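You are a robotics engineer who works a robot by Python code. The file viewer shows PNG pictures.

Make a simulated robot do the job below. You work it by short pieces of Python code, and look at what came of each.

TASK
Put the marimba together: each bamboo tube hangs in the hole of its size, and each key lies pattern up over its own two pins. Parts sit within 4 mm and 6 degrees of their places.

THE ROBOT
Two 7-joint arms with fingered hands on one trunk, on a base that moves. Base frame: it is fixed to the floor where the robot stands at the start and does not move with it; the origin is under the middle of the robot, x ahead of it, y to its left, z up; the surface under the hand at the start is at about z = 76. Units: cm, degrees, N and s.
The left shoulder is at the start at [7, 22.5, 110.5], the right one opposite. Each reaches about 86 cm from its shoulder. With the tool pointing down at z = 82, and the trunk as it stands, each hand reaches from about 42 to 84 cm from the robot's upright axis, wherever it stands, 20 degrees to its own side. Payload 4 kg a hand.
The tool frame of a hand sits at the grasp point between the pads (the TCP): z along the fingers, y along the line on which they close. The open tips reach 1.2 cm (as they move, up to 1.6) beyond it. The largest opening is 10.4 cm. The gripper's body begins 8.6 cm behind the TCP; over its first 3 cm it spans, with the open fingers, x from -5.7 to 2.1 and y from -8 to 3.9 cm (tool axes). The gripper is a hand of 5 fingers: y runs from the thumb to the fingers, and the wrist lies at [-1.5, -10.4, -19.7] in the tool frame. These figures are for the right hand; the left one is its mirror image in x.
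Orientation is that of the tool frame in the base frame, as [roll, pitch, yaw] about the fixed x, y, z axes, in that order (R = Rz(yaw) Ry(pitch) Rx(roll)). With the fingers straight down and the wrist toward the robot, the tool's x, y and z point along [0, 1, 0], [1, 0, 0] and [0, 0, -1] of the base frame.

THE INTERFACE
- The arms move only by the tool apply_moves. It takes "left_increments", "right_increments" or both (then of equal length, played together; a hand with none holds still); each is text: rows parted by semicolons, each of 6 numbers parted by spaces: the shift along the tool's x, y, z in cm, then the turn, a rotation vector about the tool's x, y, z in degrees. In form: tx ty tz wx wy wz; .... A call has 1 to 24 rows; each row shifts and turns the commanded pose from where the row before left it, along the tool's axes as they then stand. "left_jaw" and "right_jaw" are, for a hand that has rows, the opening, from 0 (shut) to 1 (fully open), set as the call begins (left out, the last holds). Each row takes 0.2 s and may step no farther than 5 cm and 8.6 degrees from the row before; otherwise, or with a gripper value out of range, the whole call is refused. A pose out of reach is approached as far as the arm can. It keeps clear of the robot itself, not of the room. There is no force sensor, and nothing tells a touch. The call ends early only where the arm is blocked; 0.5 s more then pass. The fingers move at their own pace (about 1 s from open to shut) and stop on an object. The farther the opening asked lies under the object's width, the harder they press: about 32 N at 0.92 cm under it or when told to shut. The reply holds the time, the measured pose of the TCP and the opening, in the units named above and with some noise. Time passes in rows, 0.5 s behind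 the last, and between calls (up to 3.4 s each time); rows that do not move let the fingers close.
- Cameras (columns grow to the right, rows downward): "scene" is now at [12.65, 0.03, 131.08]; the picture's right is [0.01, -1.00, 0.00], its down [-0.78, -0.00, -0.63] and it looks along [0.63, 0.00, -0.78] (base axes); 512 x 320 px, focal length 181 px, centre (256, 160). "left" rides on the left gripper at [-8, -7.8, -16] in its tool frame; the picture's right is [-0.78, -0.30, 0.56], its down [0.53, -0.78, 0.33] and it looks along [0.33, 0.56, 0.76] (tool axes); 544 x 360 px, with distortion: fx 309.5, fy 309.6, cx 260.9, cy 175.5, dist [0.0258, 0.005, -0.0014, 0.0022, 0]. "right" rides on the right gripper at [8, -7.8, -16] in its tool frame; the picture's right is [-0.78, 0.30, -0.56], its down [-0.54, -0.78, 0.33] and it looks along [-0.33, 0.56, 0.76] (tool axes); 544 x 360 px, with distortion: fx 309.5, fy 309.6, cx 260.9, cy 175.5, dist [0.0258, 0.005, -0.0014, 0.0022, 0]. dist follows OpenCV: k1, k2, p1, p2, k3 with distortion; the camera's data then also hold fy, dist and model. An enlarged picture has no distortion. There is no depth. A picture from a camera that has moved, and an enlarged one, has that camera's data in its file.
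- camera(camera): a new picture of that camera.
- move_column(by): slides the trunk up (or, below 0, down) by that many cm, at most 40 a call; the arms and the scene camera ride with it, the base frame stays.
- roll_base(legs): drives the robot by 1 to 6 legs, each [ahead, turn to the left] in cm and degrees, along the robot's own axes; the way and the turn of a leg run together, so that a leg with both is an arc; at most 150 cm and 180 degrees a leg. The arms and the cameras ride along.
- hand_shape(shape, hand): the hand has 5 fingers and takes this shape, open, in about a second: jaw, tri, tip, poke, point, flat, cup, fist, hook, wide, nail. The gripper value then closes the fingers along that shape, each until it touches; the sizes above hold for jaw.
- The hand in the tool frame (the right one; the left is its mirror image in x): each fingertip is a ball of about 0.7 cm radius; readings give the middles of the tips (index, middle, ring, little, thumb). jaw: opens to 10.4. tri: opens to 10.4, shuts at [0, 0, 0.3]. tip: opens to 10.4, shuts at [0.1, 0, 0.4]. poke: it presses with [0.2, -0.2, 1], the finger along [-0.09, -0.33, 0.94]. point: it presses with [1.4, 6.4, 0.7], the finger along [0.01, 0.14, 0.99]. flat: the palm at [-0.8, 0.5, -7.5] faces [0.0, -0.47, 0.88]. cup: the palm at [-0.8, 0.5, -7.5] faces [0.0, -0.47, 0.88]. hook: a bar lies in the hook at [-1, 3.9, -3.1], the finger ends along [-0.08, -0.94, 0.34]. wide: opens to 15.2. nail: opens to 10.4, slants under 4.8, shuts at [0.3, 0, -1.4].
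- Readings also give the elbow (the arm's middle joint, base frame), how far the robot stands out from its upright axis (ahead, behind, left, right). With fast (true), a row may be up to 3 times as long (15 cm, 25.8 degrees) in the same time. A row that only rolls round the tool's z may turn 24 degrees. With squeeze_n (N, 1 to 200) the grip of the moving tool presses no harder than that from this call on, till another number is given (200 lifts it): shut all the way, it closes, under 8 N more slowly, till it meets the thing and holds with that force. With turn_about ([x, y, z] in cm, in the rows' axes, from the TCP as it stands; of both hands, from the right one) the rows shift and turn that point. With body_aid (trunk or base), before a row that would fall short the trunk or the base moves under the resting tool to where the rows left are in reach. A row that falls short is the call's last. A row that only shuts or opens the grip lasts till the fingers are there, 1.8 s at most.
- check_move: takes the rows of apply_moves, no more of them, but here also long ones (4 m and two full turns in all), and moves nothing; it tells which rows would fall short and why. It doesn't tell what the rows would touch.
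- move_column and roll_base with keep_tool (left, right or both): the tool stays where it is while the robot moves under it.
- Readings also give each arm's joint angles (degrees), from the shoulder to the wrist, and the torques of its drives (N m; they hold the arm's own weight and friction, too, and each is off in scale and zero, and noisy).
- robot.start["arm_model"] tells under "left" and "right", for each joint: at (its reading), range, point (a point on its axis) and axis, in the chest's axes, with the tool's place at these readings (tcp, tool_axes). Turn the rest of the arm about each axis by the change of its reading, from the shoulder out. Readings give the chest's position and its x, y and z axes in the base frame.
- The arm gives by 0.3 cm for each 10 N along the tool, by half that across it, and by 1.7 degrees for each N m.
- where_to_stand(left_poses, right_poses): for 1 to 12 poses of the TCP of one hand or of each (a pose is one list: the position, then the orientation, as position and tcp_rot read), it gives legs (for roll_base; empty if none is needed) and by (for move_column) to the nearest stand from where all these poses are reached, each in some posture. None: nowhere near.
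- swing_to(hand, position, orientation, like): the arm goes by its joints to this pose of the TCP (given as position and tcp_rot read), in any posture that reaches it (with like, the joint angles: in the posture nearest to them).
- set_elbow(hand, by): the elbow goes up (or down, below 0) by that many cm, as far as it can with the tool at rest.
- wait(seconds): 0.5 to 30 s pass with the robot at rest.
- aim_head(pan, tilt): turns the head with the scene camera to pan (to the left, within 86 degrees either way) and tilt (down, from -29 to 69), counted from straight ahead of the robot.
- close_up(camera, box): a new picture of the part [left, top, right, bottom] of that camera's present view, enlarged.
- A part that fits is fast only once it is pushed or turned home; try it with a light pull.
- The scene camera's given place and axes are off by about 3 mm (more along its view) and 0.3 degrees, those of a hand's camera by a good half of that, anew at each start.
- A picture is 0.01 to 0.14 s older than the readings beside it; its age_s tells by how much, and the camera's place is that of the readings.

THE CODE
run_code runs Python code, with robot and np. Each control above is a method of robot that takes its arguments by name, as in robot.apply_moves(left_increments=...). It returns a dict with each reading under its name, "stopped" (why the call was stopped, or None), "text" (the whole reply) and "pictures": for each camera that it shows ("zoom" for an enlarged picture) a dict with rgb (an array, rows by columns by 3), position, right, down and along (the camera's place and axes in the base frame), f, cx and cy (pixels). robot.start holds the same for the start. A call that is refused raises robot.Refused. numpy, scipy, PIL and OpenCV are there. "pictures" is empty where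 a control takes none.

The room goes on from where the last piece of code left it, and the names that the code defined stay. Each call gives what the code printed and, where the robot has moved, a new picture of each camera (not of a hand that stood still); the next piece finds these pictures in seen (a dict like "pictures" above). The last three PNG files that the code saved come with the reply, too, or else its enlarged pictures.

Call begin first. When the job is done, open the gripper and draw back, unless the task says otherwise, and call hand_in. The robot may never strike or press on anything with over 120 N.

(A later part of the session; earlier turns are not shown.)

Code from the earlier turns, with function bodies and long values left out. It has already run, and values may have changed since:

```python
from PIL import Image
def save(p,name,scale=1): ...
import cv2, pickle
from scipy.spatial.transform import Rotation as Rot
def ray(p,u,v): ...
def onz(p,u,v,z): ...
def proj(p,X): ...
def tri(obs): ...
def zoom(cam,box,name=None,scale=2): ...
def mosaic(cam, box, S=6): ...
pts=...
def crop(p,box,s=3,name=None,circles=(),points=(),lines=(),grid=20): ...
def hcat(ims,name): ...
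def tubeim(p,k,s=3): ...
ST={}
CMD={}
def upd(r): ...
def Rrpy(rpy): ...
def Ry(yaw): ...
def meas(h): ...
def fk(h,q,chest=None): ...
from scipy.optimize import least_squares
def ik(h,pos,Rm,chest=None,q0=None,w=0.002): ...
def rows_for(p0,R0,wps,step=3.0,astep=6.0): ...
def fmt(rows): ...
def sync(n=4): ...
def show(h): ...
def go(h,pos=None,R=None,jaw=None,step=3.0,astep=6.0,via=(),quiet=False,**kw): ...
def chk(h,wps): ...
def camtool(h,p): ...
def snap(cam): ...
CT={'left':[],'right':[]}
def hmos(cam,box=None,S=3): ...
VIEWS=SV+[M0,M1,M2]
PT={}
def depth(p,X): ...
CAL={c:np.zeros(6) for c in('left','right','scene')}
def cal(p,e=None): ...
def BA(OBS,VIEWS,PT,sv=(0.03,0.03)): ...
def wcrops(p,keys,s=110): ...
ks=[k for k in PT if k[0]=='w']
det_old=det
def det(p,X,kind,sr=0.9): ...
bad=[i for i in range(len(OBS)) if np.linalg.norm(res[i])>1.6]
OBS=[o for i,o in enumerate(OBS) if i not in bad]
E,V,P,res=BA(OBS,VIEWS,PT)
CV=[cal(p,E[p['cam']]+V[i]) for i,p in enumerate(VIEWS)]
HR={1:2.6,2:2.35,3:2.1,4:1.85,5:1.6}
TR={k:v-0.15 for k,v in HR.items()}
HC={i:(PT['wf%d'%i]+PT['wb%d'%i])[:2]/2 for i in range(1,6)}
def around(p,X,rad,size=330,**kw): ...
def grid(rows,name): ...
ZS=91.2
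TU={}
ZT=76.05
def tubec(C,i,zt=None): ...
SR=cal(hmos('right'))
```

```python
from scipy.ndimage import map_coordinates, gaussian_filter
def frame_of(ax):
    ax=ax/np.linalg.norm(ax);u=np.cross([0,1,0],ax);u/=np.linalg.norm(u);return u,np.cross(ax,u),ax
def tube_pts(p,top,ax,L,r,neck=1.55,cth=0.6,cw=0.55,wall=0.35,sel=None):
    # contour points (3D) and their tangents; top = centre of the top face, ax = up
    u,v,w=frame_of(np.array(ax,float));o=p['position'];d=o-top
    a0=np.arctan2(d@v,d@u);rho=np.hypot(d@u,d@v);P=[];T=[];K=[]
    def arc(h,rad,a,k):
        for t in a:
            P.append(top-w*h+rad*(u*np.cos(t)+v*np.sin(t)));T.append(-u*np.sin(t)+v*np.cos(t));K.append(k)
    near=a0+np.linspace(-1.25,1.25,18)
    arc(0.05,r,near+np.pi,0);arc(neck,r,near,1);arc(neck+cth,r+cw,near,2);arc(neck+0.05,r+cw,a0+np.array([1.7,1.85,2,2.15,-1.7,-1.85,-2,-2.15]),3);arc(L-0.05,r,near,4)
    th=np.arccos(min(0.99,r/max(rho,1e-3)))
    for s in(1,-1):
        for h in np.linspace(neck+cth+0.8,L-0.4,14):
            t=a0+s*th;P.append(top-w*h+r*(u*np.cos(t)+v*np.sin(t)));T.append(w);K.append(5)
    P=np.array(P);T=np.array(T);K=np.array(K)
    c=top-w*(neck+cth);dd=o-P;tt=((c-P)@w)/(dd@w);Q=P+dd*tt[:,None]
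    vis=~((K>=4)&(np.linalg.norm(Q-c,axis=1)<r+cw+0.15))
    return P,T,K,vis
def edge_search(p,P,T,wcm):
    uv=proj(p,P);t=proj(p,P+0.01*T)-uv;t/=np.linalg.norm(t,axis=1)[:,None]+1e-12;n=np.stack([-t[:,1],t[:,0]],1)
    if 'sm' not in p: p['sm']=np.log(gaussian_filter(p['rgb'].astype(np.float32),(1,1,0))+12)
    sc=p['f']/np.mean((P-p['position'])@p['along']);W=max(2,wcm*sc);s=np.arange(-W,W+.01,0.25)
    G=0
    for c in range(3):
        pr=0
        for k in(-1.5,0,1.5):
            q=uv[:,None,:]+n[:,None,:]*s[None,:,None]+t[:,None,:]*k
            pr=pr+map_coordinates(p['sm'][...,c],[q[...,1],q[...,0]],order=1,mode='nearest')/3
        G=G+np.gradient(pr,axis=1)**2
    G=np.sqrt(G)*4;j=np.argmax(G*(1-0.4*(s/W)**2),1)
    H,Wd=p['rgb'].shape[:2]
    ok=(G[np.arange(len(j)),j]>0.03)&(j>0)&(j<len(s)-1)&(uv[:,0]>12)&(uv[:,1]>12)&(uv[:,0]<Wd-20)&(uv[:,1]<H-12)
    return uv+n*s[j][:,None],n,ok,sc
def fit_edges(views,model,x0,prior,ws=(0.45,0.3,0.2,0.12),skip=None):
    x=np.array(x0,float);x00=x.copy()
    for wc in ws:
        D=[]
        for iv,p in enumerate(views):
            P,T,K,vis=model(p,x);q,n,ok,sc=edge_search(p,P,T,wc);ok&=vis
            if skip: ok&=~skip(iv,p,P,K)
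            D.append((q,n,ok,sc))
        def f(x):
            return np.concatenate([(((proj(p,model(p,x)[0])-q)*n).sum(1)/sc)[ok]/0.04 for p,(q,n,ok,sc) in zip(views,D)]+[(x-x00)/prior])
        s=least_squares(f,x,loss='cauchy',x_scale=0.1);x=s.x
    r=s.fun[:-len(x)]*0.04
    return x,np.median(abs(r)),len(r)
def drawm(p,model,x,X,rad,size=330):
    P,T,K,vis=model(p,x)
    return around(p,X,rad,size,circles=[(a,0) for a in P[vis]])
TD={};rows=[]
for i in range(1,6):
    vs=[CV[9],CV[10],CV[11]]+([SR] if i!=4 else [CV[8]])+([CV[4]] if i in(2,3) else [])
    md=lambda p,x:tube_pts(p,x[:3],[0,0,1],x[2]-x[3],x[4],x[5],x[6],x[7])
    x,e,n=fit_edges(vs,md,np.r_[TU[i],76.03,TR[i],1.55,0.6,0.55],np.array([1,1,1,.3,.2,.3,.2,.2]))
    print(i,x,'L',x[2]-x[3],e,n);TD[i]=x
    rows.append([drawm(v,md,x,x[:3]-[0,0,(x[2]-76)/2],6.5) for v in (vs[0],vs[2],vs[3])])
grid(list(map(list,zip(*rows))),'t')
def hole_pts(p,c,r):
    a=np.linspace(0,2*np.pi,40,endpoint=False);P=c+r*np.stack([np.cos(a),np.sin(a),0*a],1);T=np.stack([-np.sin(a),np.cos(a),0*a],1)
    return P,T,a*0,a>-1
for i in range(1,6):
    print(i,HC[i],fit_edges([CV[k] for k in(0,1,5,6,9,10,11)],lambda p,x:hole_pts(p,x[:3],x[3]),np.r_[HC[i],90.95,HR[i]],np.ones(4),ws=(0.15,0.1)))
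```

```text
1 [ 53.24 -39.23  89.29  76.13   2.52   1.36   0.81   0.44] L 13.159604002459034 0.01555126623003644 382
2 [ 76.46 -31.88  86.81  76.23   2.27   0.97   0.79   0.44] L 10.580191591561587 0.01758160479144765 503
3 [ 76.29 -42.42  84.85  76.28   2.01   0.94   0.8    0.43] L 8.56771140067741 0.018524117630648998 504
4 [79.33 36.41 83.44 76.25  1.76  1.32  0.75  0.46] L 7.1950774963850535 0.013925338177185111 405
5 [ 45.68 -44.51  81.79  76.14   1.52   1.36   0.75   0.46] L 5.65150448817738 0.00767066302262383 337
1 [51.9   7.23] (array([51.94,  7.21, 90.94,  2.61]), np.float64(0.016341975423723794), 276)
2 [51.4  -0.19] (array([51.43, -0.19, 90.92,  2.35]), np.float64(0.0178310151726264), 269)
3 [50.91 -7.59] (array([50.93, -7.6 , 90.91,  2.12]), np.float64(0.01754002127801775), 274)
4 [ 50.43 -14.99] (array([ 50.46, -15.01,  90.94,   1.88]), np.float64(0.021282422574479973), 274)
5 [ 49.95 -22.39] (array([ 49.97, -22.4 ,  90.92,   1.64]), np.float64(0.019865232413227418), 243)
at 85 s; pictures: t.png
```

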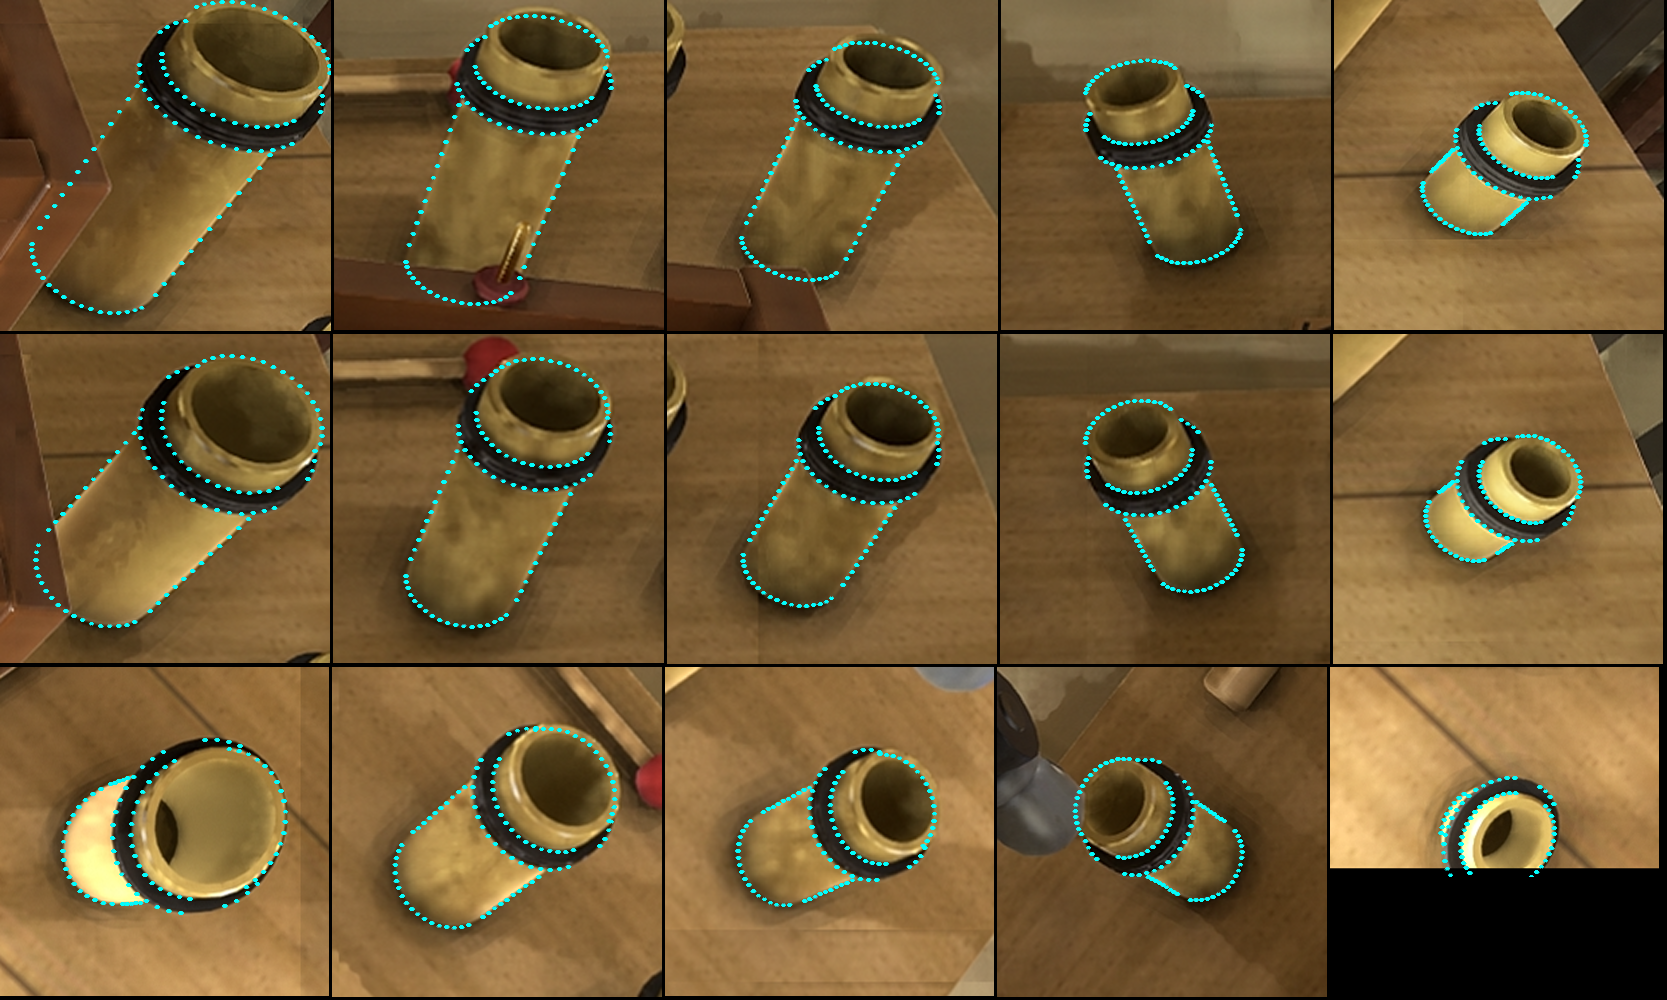

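```python
ZS=90.93;ZT=76.0
TR={1:2.5,2:2.25,3:2.0,4:1.75,5:1.5};HR={k:v+0.12 for k,v in TR.items()}
HC={i:HC[i]+[0.015,-0.008] for i in HC}
TTOP={1:[53.24,-39.23,89.3],2:[76.46,-31.88,87.22],3:[76.29,-42.42,85.28],4:[79.33,36.41,83.5],5:[45.68,-44.51,81.82]}
TL={i:TTOP[i][2]-ZT for i in TTOP}
for h in CT: print(h,len(CT[h]),np.mean([a for a,b in CT[h]],0),np.mean([b for a,b in CT[h]],0),np.std([a for a,b in CT[h]],0))
for uv in [(958,241),(930,360),(1697,274)]: print('shelf corner',onz(CV[9],*uv,ZS))
for a,b in [((937,134),(661,159)),((968,135),(685,160)),((848,410),(612,402)),((1808,392),(1289,384)),((1741,213),(1264,232))]: print('end board',tri([(CV[9],*a),(CV[10],*b)]))
def toolpose(h,p=None):
    p=snap(h) if p is None else p
    Rc=np.array([p['right'],p['down'],p['along']]).T;U,_,Vt=np.linalg.svd(Rc);Rc=U@Vt
    Rct=Rot.from_rotvec([b for a,b in CT[h]],degrees=True).mean().as_matrix()
    Rm=Rc@Rct.T
    return np.array(p['position'])-Rm@np.array([8 if h=='right' else -8,-7.8,-16]),Rm
def terr(h):
    p=snap(h);CT[h].append(camtool(h,p));t,Rm=toolpose(h,p)
    e=t-CMD[h][0];re=np.degrees(Rot.from_matrix(Rm@CMD[h][1].T).as_rotvec())
    print(h,'cam-derived tcp',t,'err',e,'rerr',re);return t,Rm
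go('left',[56,28,116],70)
go('right',[53.2,-39.2,94],100,jaw=0.74,via=[([53.2,-39.2,105],100)]);upd(robot.wait(seconds=0.5));terr('right')
p=cal(hmos('right'));i=1
md=lambda p,x:tube_pts(p,x[:3],[0,0,1],TL[i]-0.1,TR[i],1.38,0.77,0.45)
Image.fromarray(drawm(p,md,np.array(TTOP[1]),np.array(TTOP[1])-[0,0,3],9,900)).save('a.png')
```

```text
left 4 [ -8.05  -7.76 -16.  ] [ -38.67  -38.51 -143.63] [0.06 0.06 0.1 ]
right 6 [  8.01  -7.86 -16.  ] [-38.61  38.5  143.6 ] [0.09 0.09 0.14]
shelf corner [56.15 11.64 90.93]
shelf corner [47.65 11.92 90.93]
shelf corner [ 53.64 -27.54  90.93]
end board (array([62.11, 13.12, 93.47]), array([0.06, 0.06]))
end board (array([62.  , 11.36, 93.48]), array([0.07, 0.07]))
end board (array([42.61, 14.43, 93.37]), array([0.02, 0.02]))
end board (array([ 43.8 , -28.72,  93.24]), array([0.03, 0.03]))
end board (array([ 55.49, -29.42,  93.52]), array([0., 0.]))
left at [ 56.02  28.11 115.88] err [ 0.02  0.11 -0.12] rerr [ 0.15 -0.16  0.1 ] gap 6.2 elbow [27.78, 51.09, 118.38] q [50.7, 61.0, -25.2, 120.5, 71.1, -90.2, 23.1] chz 127.47
right at [ 52.98 -39.45  93.91] err [-0.22 -0.25 -0.09] rerr [0.06 0.21 0.1 ] gap 7.72 elbow [16.47, -55.29, 124.89] q [27.4, 86.0, -51.0, 114.4, 57.2, -36.5, 31.3] chz 127.63
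right cam-derived tcp [ 53.01 -39.43  94.06] err [-0.19 -0.23  0.06] rerr [0.06 0.17 0.17]
at 89 s; pictures: scene, right, left, a.png
```

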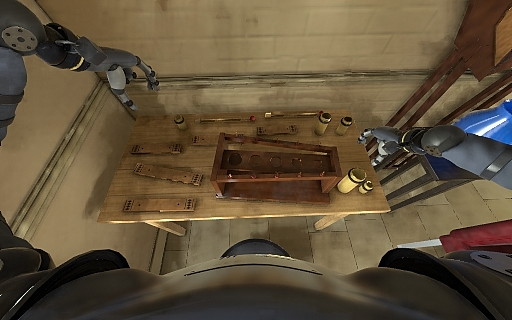

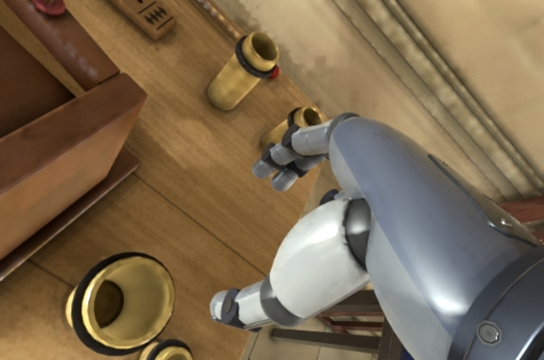

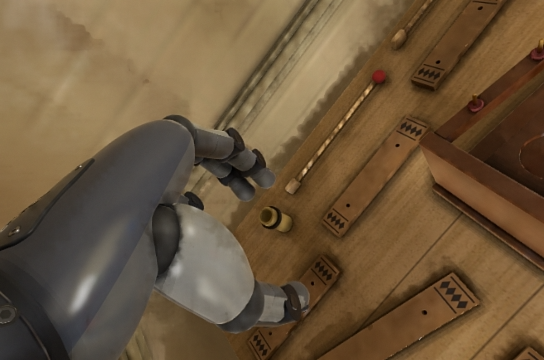

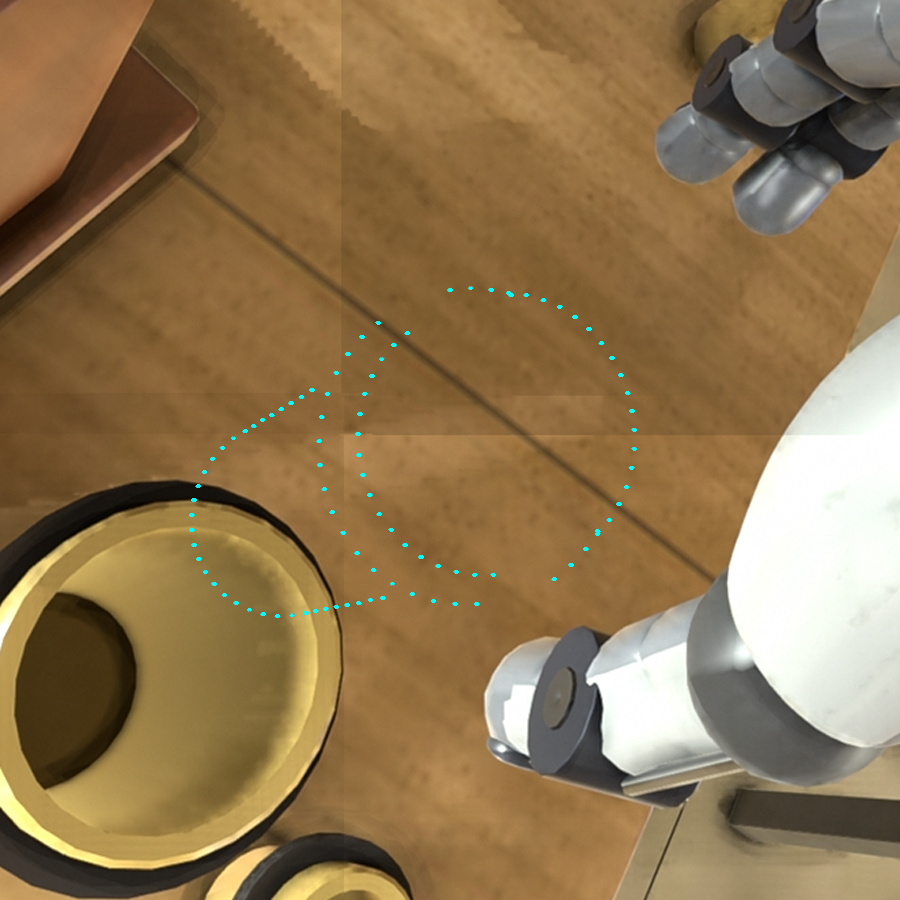

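```python
M3=cal(hmos('scene',[95,105,395,225],6));save(M3,'m3.png')
save(p,'a.png')
print(ST['right_fingertips'],ST['time_s'])
for k,X in PT.items():
    d=det(M3,X,k[0]);print(k,None if d is None else (d[0]-proj(M3,X)[0]).round(1),end='; ')
```

```text
[[0.85, 4.51, 0.41], [-0.93, 4.47, 0.45], [-2.5, -0.67, -5.55], [-3.69, -0.91, -6.21], [-0.03, -4.77, 0.3]] 89.0
wf1 [0.1 0.2]; wb1 [ 0.1 -0.2]; wf2 [0. 0.]; wb2 [-0.4  0.1]; wf3 [0.  0.1]; wb3 [-0.2  0.1]; wf4 [-0.2 -0.3]; wb4 [-0.3 -0.2]; wf5 [-0.   0.3]; wb5 [-0.1 -0.2]; kA1 [0.  0.2]; kA2 [-0.2  0.1]; kB1 [ 0.1 -0. ]; kB2 [ 0.1 -0.3]; kC1 [-0.2  0.1]; kC2 [-0.1 -0.2]; kD1 [ 0.1 -0.1]; kD2 None; kE1 [ 0.3 -0.1]; kE2 [ 0.1 -0. ];
at 89 s; pictures: m3.png, a.png
```

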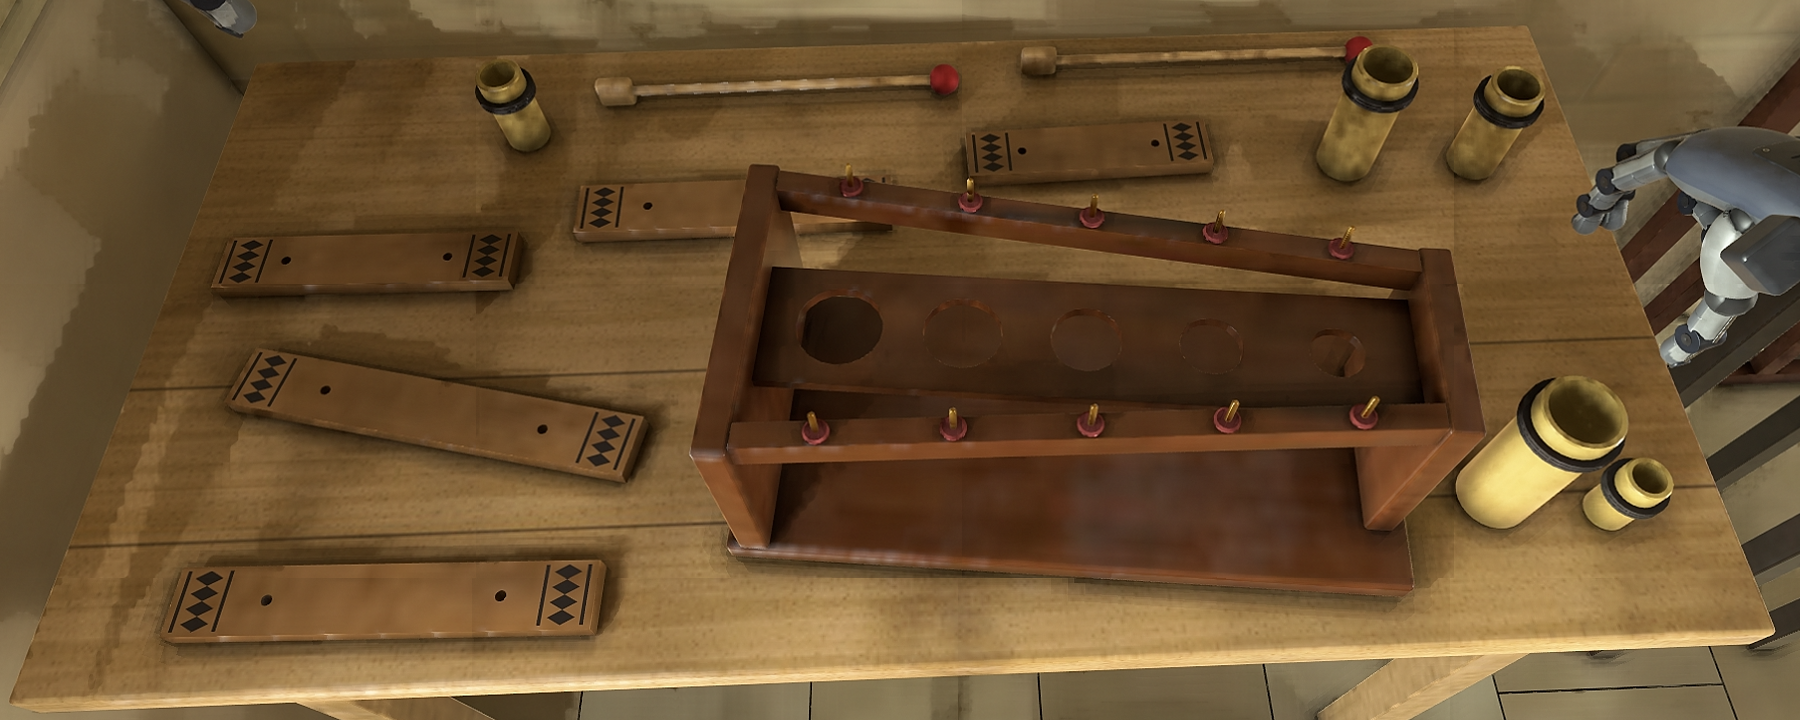

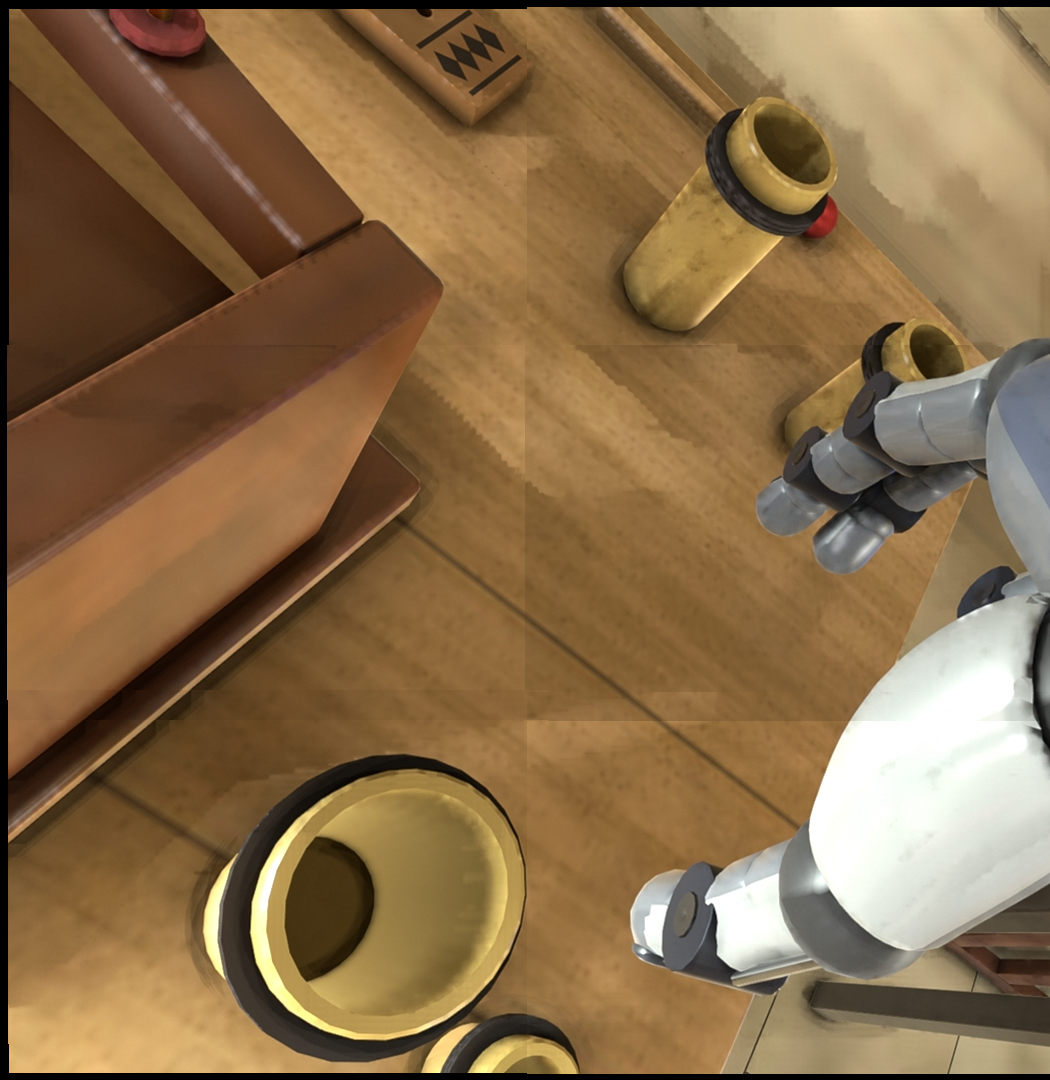

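```python
upd(robot.wait(seconds=2))
def szoom(X,rad,S=6):
    b=snap('scene');uv=proj(cal(b),X)[0];r=max(rad*b['f']/depth(b,X),12)
    return cal(hmos('scene',[int(max(0,uv[0]-r)),int(max(0,uv[1]-r)),int(min(512,uv[0]+r)),int(min(320,uv[1]+r))],S))
def upright(i): return lambda p,x:tube_pts(p,x[:3],[0,0,1],TL[i]-0.12,TR[i],1.38,0.77,0.45)
def locate_tube(i,views,x0,name=None):
    x,e,n=fit_edges(views,upright(i),x0,np.array([1,1,.1]),ws=(0.6,0.4,0.3,0.2,0.12))
    print('tube',i,x,'res %.3f'%e,n)
    ims=[drawm(v,upright(i),x,x-[0,0,TL[i]/2],8,500) for v in views]
    if name: grid([ims],name)
    return x
x0=onz(M3,1585,412,89.3);print(x0)
pr=cal(hmos('right'));ps=szoom(x0-[0,0,6],14)
x=locate_tube(1,[pr,ps],x0,'a');TTOP[1]=x
locate_tube(5,[ps],TTOP[5]);
```

```text
[ 46.78 -37.    89.3 ]
tube 1 [ 46.76 -36.89  89.42] res 0.016 172
tube 5 [ 45.52 -44.29  82.13] res 0.015 94
at 91 s; pictures: scene, a.png
```

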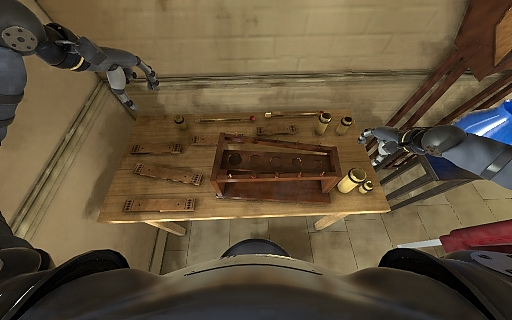

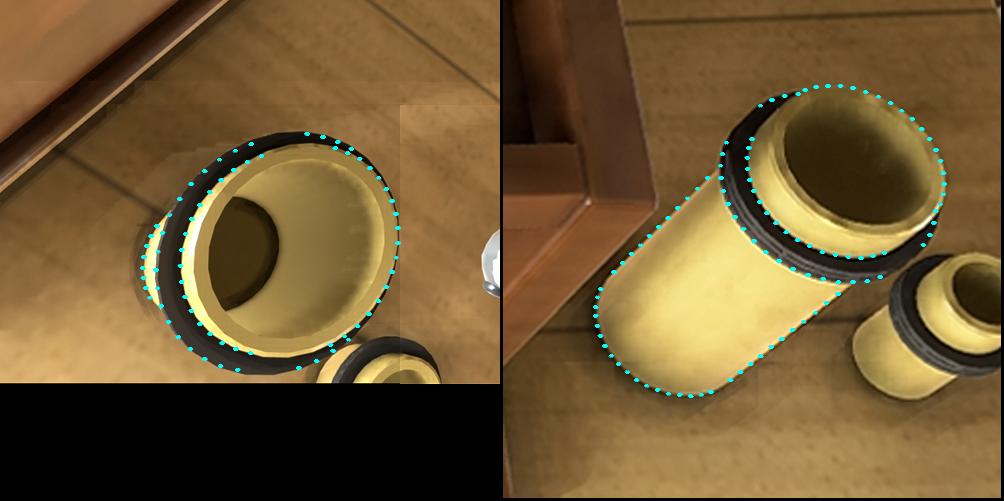

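```python
def servo(h,pos=None,R=None,n=3,tol=0.05,rtol=0.15,quiet=False):
    pos=CMD[h][0] if pos is None else np.array(pos,float)
    R=CMD[h][1] if R is None else (Ry(R) if np.isscalar(R) else R)
    for k in range(n+1):
        upd(robot.wait(seconds=0.5))
        p=snap(h);t,Rm=toolpose(h,p);e=t-pos;re=np.degrees(Rot.from_matrix(Rm@R.T).as_rotvec())
        if not quiet: print('  servo',k,'err',e,'rerr',re)
        if k==0: CT[h].append(camtool(h,p))
        if (np.linalg.norm(e)<tol and np.linalg.norm(re)<rtol) or k==n: break
        if np.linalg.norm(e)>1.0: raise RuntimeError('large error')
        CMD[h]=(t,Rm);go(h,pos,R,quiet=True)
    CMD[h]=(pos,R)
    return t,Rm
go('right',[46.76,-36.89,92.5],100);servo('right')
pr=cal(hmos('right'));ps=szoom(TTOP[1]-[0,0,6],14)
x=locate_tube(1,[pr,ps],TTOP[1],'a');save(pr,'b.png')
```

```text
right at [ 46.68 -37.09  92.64] err [-0.08 -0.2   0.14] rerr [0.08 0.12 0.1 ] gap 7.72 elbow [14.64, -55.22, 128.43] q [21.3, 93.7, -56.3, 126.0, 37.0, -31.2, 53.3] chz 127.63
  servo 0 err [-0.14 -0.19  0.12] rerr [0.04 0.26 0.13]
  servo 1 err [ 0.18 -0.12  0.05] rerr [ 0.16 -0.24 -0.43]
  servo 2 err [-0.1   0.01  0.13] rerr [-0.39  0.31  0.01]
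  servo 3 err [-0.02  0.21 -0.17] rerr [ 0.15 -0.24  0.12]
tube 1 [ 46.78 -36.89  89.44] res 0.017 198
at 96 s; pictures: scene, right, a.png, b.png
```

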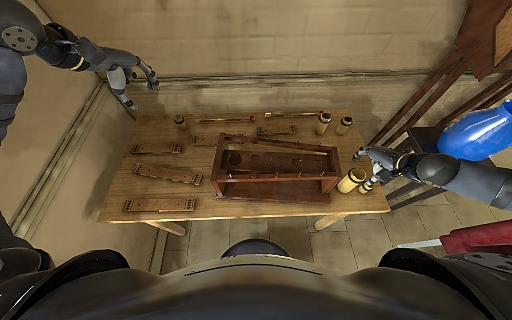

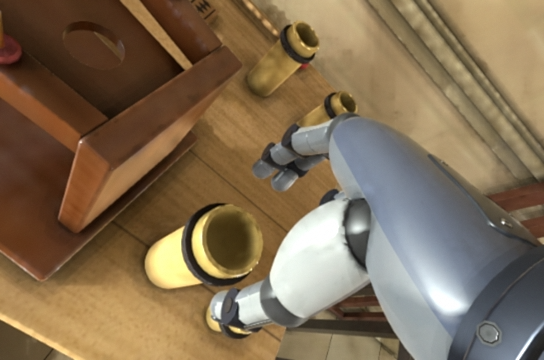

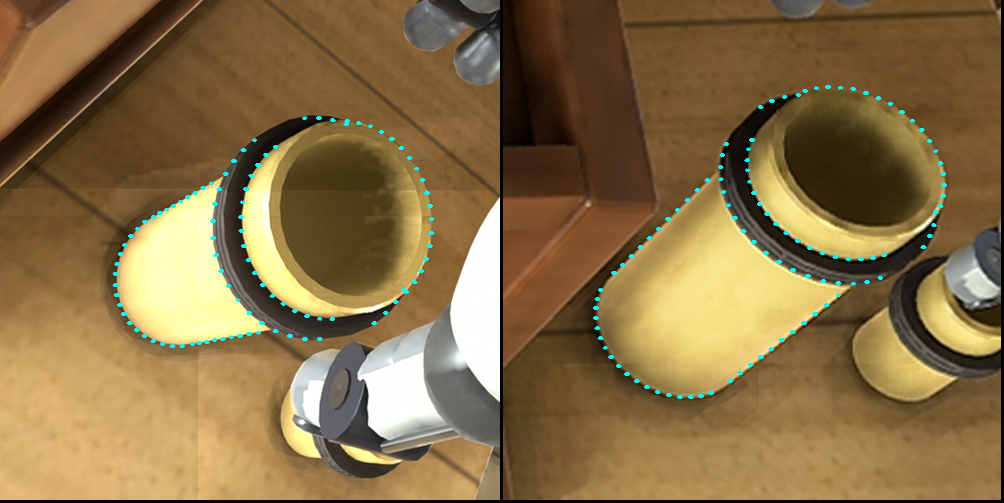

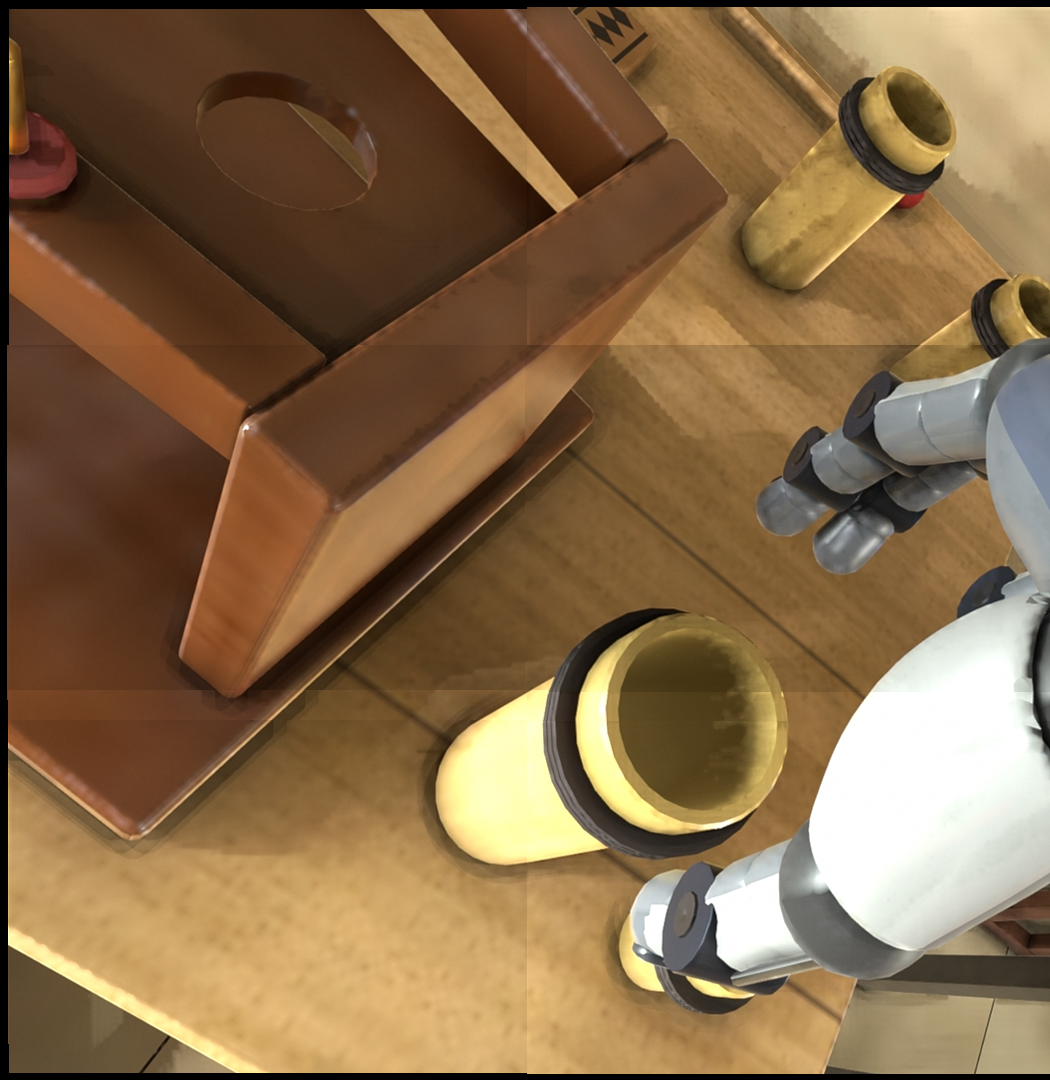

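```python
def st(h,tag=''):
    t,Rm=toolpose(h);print(tag,(t-CMD[h][0]),np.degrees(Rot.from_matrix(Rm@CMD[h][1].T).as_rotvec()),ST[h+'_joint angles'],ST['chest position'])
for k in range(4):
    go('right',quiet=True);st('right','zero')
upd(robot.wait(seconds=2));st('right','wait')
for k in range(5):
    go('right',CMD['right'][0]+[0,0,0.1],quiet=True);st('right','up.1')
for k in range(3):
    go('right',CMD['right'][0]+[0.1,0,0],quiet=True);st('right','x.1')
for k in range(3):
    go('right',CMD['right'][0]-[0.1,0,0],quiet=True);st('right','-x.1')
for k in range(3):
    go('right',CMD['right'][0]-[0,0,0.3],quiet=True);st('right','dn.3')
```

```text
zero [-0.01  0.2  -0.17] [ 0.14 -0.24  0.13] [21.1, 92.9, -56.6, 126.1, 34.8, -31.5, 54.9] [6.91, 0.01, 127.63]
zero [-0.01  0.19 -0.17] [ 0.14 -0.24  0.13] [21.1, 92.9, -56.6, 126.1, 34.8, -31.5, 54.9] [6.91, 0.01, 127.63]
zero [-0.01  0.19 -0.17] [ 0.13 -0.24  0.12] [21.1, 92.9, -56.6, 126.1, 34.8, -31.5, 54.9] [6.91, 0.01, 127.63]
zero [-0.01  0.19 -0.17] [ 0.13 -0.24  0.12] [21.1, 92.9, -56.6, 126.1, 34.8, -31.5, 54.9] [6.91, 0.01, 127.63]
wait [-0.01  0.2  -0.17] [ 0.14 -0.24  0.12] [21.1, 92.9, -56.6, 126.1, 34.8, -31.5, 54.9] [6.91, 0.01, 127.63]
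up.1 [-0.02  0.12 -0.18] [ 0.13 -0.18  0.15] [21.2, 93.0, -56.5, 126.2, 35.0, -31.5, 54.8] [6.91, 0.01, 127.63]
up.1 [-0.21  0.18 -0.23] [ 0.09 -0.19  0.05] [21.2, 93.2, -56.5, 126.3, 35.1, -31.5, 54.8] [6.9, 0.01, 127.63]
up.1 [-0.15  0.22 -0.12] [ 0.   -0.31  0.12] [21.2, 93.4, -56.5, 126.5, 35.1, -31.4, 54.9] [6.91, 0.01, 127.63]
up.1 [-0.11  0.05 -0.29] [ 0.07 -0.22  0.11] [21.2, 93.5, -56.4, 126.6, 35.3, -31.4, 54.8] [6.92, -0.0, 127.63]
up.1 [-0.13  0.2  -0.29] [ 0.13 -0.32  0.12] [21.3, 93.5, -56.3, 126.8, 35.4, -31.7, 54.8] [6.91, -0.0, 127.63]
x.1 [-0.17  0.29 -0.25] [ 0.12 -0.18  0.07] [21.3, 93.3, -56.2, 126.6, 35.7, -31.8, 54.5] [6.91, -0.0, 127.63]
x.1 [-0.06  0.22 -0.07] [ 0.03 -0.24  0.11] [21.5, 93.2, -55.9, 126.5, 36.3, -32.0, 53.9] [6.91, 0.01, 127.63]
x.1 [-0.04  0.24 -0.15] [ 0.1  -0.24  0.04] [21.5, 92.9, -55.8, 126.2, 36.8, -32.2, 53.4] [6.92, -0.0, 127.63]
-x.1 [ 0.    0.27 -0.08] [ 0.03 -0.18  0.07] [21.5, 93.0, -55.9, 126.3, 36.5, -32.1, 53.7] [6.91, 0.01, 127.63]
-x.1 [-0.22  0.07 -0.12] [ 0.18 -0.38  0.11] [21.3, 93.5, -56.1, 126.5, 36.0, -31.6, 54.3] [6.91, -0.0, 127.63]
-x.1 [-0.06  0.28 -0.32] [ 0.15 -0.21  0.12] [21.3, 93.5, -56.2, 126.7, 35.6, -31.7, 54.6] [6.91, -0.0, 127.63]
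dn.3 [-0.09  0.18 -0.33] [ 0.05 -0.16  0.06] [21.1, 93.0, -56.4, 126.1, 35.4, -31.5, 54.5] [6.92, -0.0, 127.63]
dn.3 [-0.02  0.13 -0.31] [ 0.11 -0.31  0.1 ] [20.9, 92.7, -56.7, 126.1, 34.2, -31.6, 55.3] [6.91, 0.01, 127.63]
dn.3 [-0.09  0.2  -0.2 ] [ 0.08 -0.24  0.07] [20.8, 92.3, -56.8, 125.8, 33.7, -31.5, 55.5] [6.92, -0.0, 127.63]
at 106 s; pictures: scene, right
```

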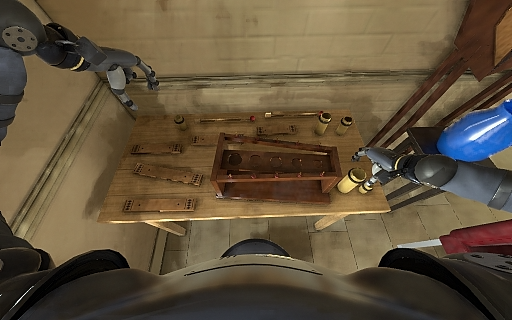

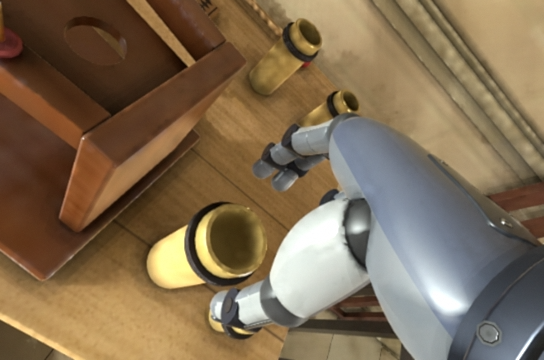

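```python
for k in range(6):
    go('right',CMD['right'][0]+[0,0,0.1 if k<3 else -0.1],quiet=True)
    pr=cal(hmos('right',[130,180,290,310],3.4))
    t,Rm=toolpose('right')
    x,e,n=fit_edges([pr],upright(1),[46.77,-36.89,89.43],np.array([1,1,1]),ws=(0.4,0.2,0.12))
    print('read err',t-CMD['right'][0],'tube',x,'rel to cmd',(t-x)+[46.77,-36.89,89.43]-CMD['right'][0],'%.3f'%e)
```

```text
read err [-0.17  0.16 -0.23] tube [ 46.65 -36.99  89.45] rel to cmd [-0.05  0.26 -0.26] 0.012
read err [ 0.05  0.21 -0.24] tube [ 46.85 -36.92  89.47] rel to cmd [-0.02  0.25 -0.27] 0.010
read err [-0.07  0.24 -0.31] tube [ 46.73 -36.9   89.36] rel to cmd [-0.03  0.25 -0.24] 0.014
read err [-0.15  0.14 -0.28] tube [ 46.72 -37.01  89.39] rel to cmd [-0.09  0.26 -0.23] 0.012
read err [-0.15  0.14 -0.18] tube [ 46.72 -37.02  89.38] rel to cmd [-0.11  0.27 -0.13] 0.013
read err [-0.17  0.21 -0.14] tube [ 46.72 -36.96  89.41] rel to cmd [-0.11  0.28 -0.12] 0.014
at 109 s; pictures: scene, 355_zoom.png, 356_zoom.png, 357_zoom.png
```

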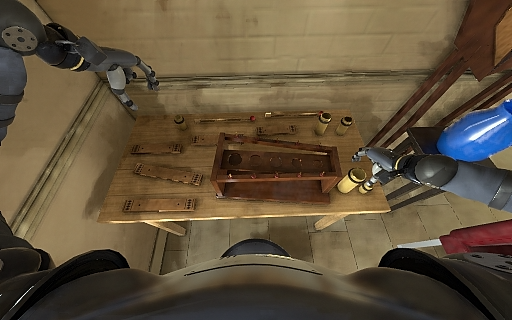

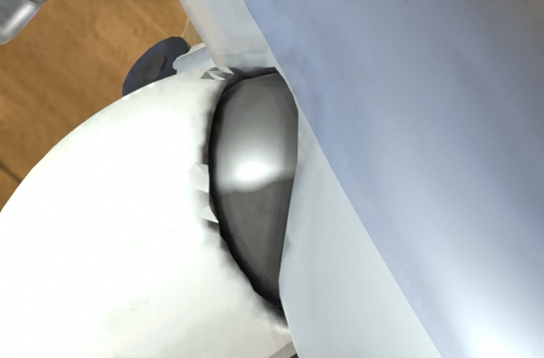

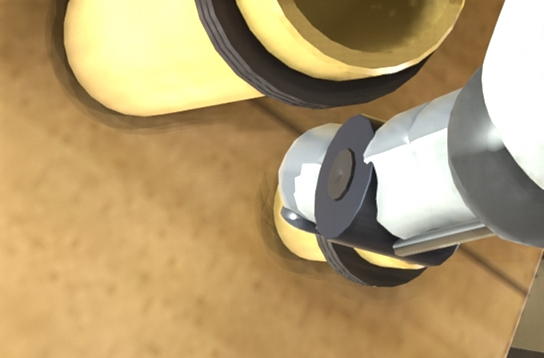

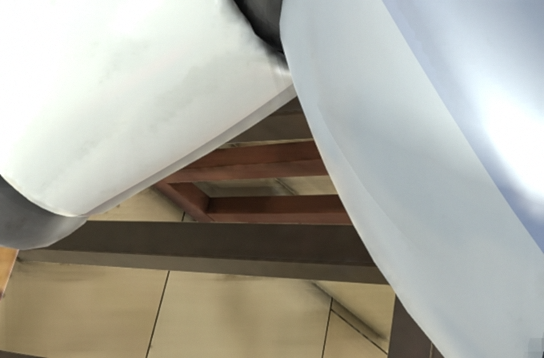

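```python
def rebias(h,e,re=(0,0,0)):
    CMD[h]=(CMD[h][0]+np.array(e,float),Rot.from_rotvec(re,degrees=True).as_matrix()@CMD[h][1])
rebias('right',[-0.08,0.24,-0.19],[0.1,-0.24,0.08])
go('right',[46.70,-36.90,89.1],100,jaw=0.68,step=1.0);st('right')
print(ST['right_fingertips'])
save(cal(hmos('right')),'a.png')
```

```text
right at [ 46.69 -36.7   89.04] err [-0.01  0.2  -0.06] rerr [ 0.15 -0.28  0.2 ] gap 7.11 elbow [15.73, -55.55, 125.73] q [19.1, 89.1, -58.5, 122.6, 28.3, -30.1, 58.0] chz 127.63
 [ 0.05  0.14 -0.01] [ 0.19 -0.37  0.21] [19.1, 89.1, -58.5, 122.6, 28.3, -30.1, 58.0] [6.92, -0.0, 127.63]
[[0.8, 4.24, 0.43], [-0.83, 4.21, 0.42], [-2.5, -0.67, -5.55], [-3.56, -0.83, -6.17], [0.0, -4.24, 0.29]]
at 110 s; pictures: scene, right, a.png
```

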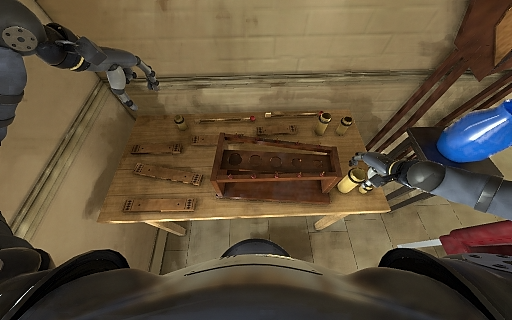

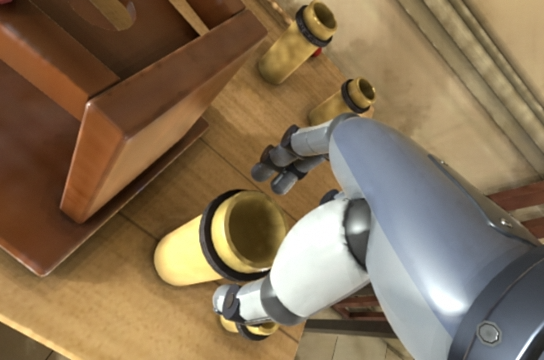

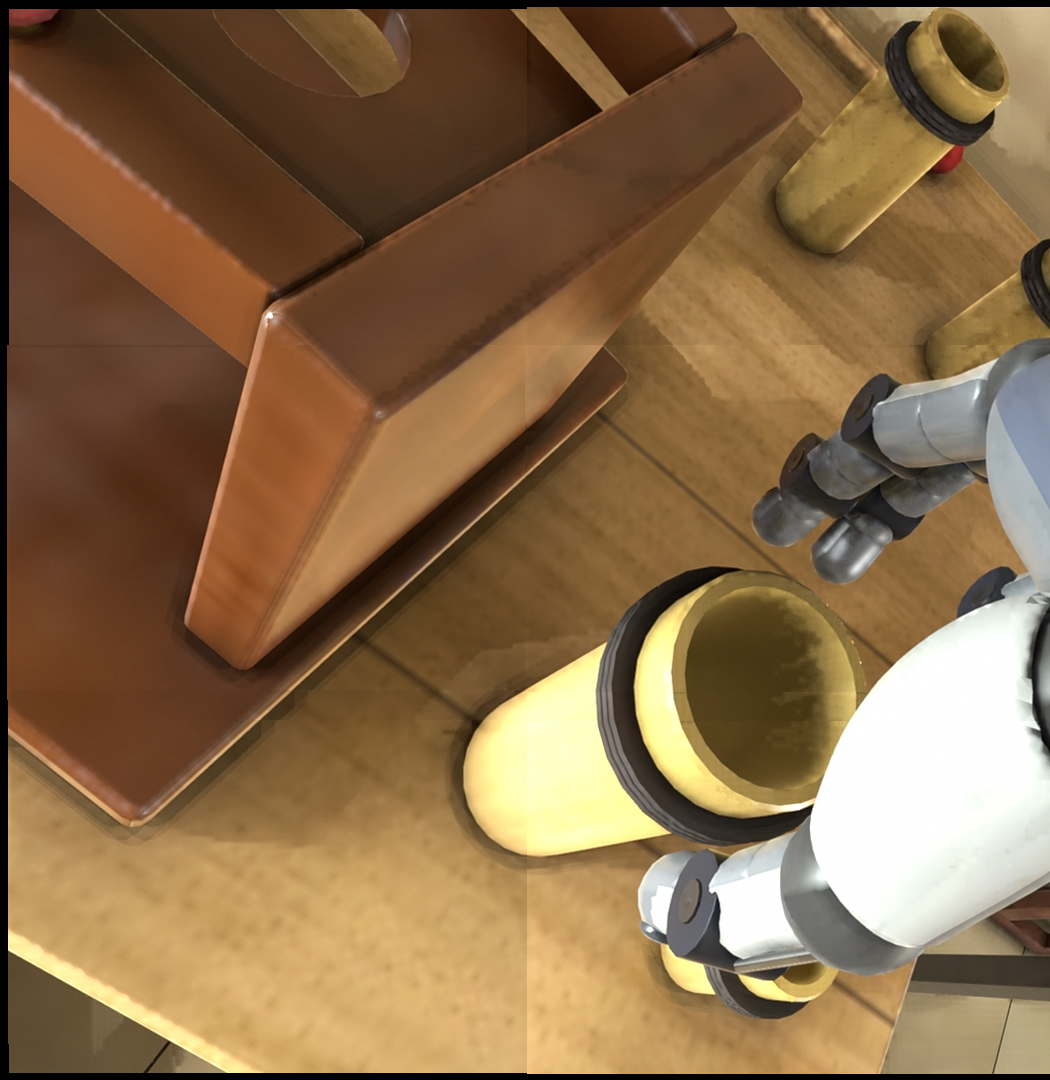

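```python
rebias('right',[0.02,0.15,0]);go('right',[46.70,-36.90,89.1],100);
go('right',jaw=0.56,squeeze_n=12);print(ST['right_fingertips'])
go('right',jaw=0.0,squeeze_n=12);print(ST['right_fingertips'])
go('right',CMD['right'][0]+[0,0,2],step=0.7);print(ST['right_fingertips'])
def tilted(i): return lambda p,x:tube_pts(p,x[:3],[x[3],x[4],1],TL[i]-0.12,TR[i],1.38,0.77,0.45)
def fit_held(h,i,views,x0=None,name=None,ws=(0.6,0.4,0.3,0.2,0.12)):
    if x0 is None: x0=np.r_[CMD[h][0]+[0,0,0.3],0,0]
    x,e,n=fit_edges(views,tilted(i),x0,np.array([1,1,1,.1,.1]),ws=ws)
    ax=np.array([x[3],x[4],1]);ax/=np.linalg.norm(ax);bot=x[:3]-ax*TL[i]
    print('tube',i,'top',x[:3],'tilt deg',np.degrees(x[3:5]),'bottom',bot,'res %.3f'%e,n)
    if name: grid([[drawm(v,tilted(i),x,(x[:3]+bot)/2,4+TL[i]*0.35,560) for v in views]],name)
    return x,bot
pr=cal(hmos('right'));ps=szoom(CMD['right'][0]-[0,0,6],14)
x,bot=fit_held('right',1,[pr,ps],name='a')
```

```text
right at [ 46.67 -36.99  89.11] err [-0.03 -0.09  0.01] rerr [ 0.15 -0.28  0.2 ] gap 7.1 elbow [15.7, -55.7, 125.75] q [19.0, 89.4, -58.5, 122.4, 28.4, -29.7, 57.9] chz 127.63
right at [ 46.67 -36.98  89.11] err [-0.03 -0.08  0.01] rerr [ 0.15 -0.28  0.2 ] gap 5.86 elbow [15.7, -55.7, 125.75] q [19.0, 89.3, -58.5, 122.4, 28.4, -29.7, 57.9] chz 127.63
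[[0.85, 3.55, 0.41], [-0.85, 3.61, 0.39], [-2.5, -0.67, -5.55], [-3.56, -0.83, -6.17], [0.01, -3.68, 0.37]]
right at [ 46.67 -36.96  89.11] err [-0.03 -0.06  0.01] rerr [0.16 0.23 0.1 ] gap 4.37 elbow [15.55, -55.57, 125.88] q [19.2, 89.2, -58.3, 122.2, 29.9, -30.0, 56.7] chz 127.62
[[0.95, 2.82, 0.46], [-0.94, 2.93, 0.39], [-2.48, -0.78, -5.66], [-3.58, -0.77, -6.24], [-0.04, -3.01, 0.27]]
right at [ 46.72 -36.97  91.13] err [ 0.02 -0.07  0.03] rerr [0.06 0.21 0.  ] gap 4.24 elbow [15.4, -55.34, 127.52] q [20.3, 91.8, -57.0, 124.5, 33.9, -30.8, 54.8] chz 127.63
[[0.95, 2.82, 0.46], [-0.85, 2.88, 0.35], [-2.45, -0.56, -6.34], [-3.66, -0.66, -6.89], [-0.04, -3.01, 0.27]]
tube 1 top [ 46.47 -36.9   91.67] tilt deg [0.72 0.46] bottom [ 46.3  -37.01  78.37] res 0.025 186
at 114 s; pictures: scene, right, a.png
```

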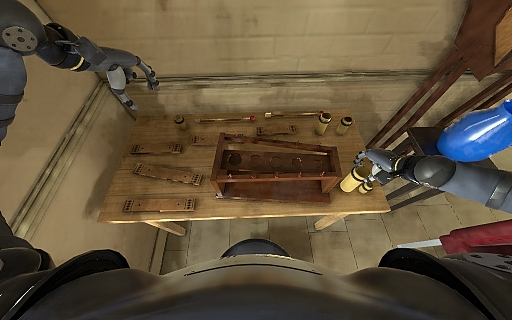

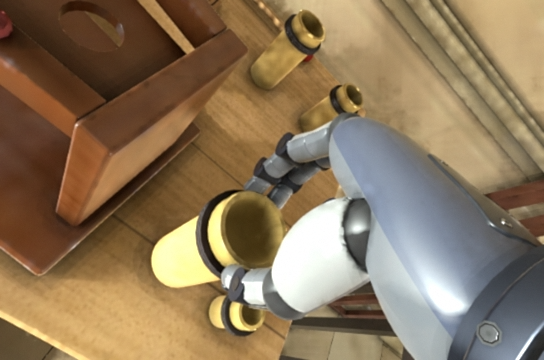

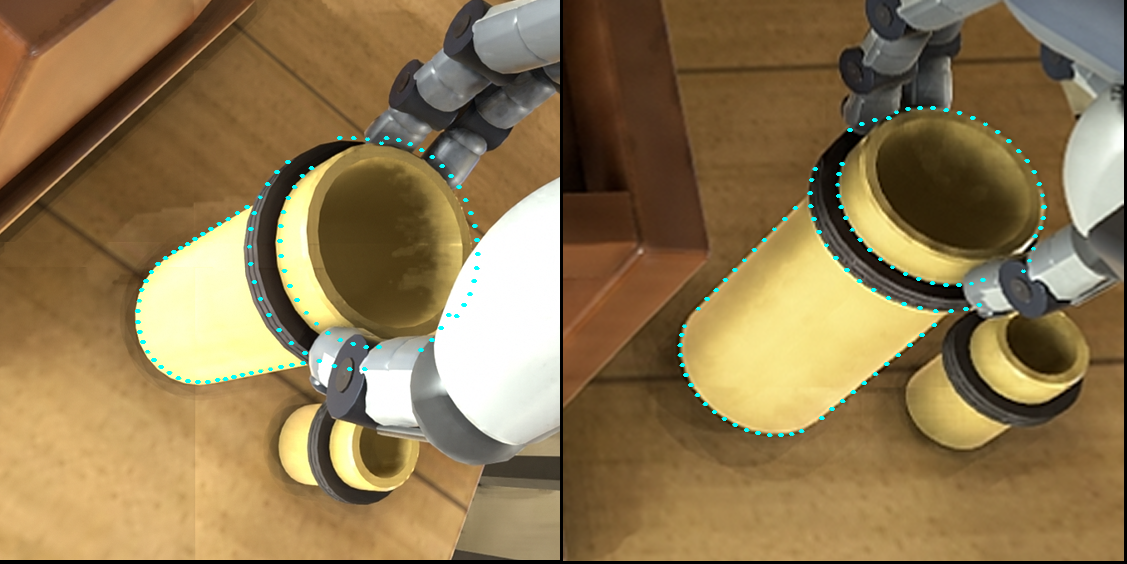

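```python
go('left',[60,34,110],30)
c=CMD['right'][0].copy()
go('right',[c[0],c[1],112],100)
go('right',[HC[1][0],HC[1][1],112],105,step=2.5)
go('right',[HC[1][0],HC[1][1],106.5],105,step=1.5)
upd(robot.wait(seconds=1))
pr=cal(hmos('right'));pl=cal(hmos('left'));ps=szoom(np.r_[HC[1],95],18)
save(pr,'a.png');save(pl,'b.png');save(ps,'c.png')
```

```text
left at [ 59.97  33.92 109.77] err [-0.03 -0.08 -0.23] rerr [-0.14  0.04 -0.3 ] gap 6.2 elbow [28.59, 50.13, 116.39] q [47.0, 57.8, -24.2, 92.2, 92.2, -88.1, -38.4] chz 127.63
right at [ 46.74 -37.16 112.16] err [ 0.04 -0.26  0.16] rerr [0.06 0.21 0.1 ] gap 4.23 elbow [9.25, -53.69, 138.13] q [32.1, 112.4, -33.9, 132.7, 88.2, -43.3, 27.0] chz 127.44
right at [ 51.84   7.09 112.1 ] err [-0.07 -0.14  0.1 ] rerr [ 0.1   0.03 -0.  ] gap 4.26 elbow [46.62, -26.86, 124.64] q [83.5, 11.1, -76.5, 114.2, 51.6, -99.2, 79.5] chz 127.65
right at [ 51.95   6.97 106.64] err [ 0.04 -0.26  0.14] rerr [ 0.22 -0.04 -0.  ] gap 4.26 elbow [46.26, -27.43, 121.86] q [79.0, 12.3, -82.4, 114.6, 45.2, -94.8, 81.4] chz 127.51
at 124 s; pictures: scene, right, left, a.png, b.png, c.png
```

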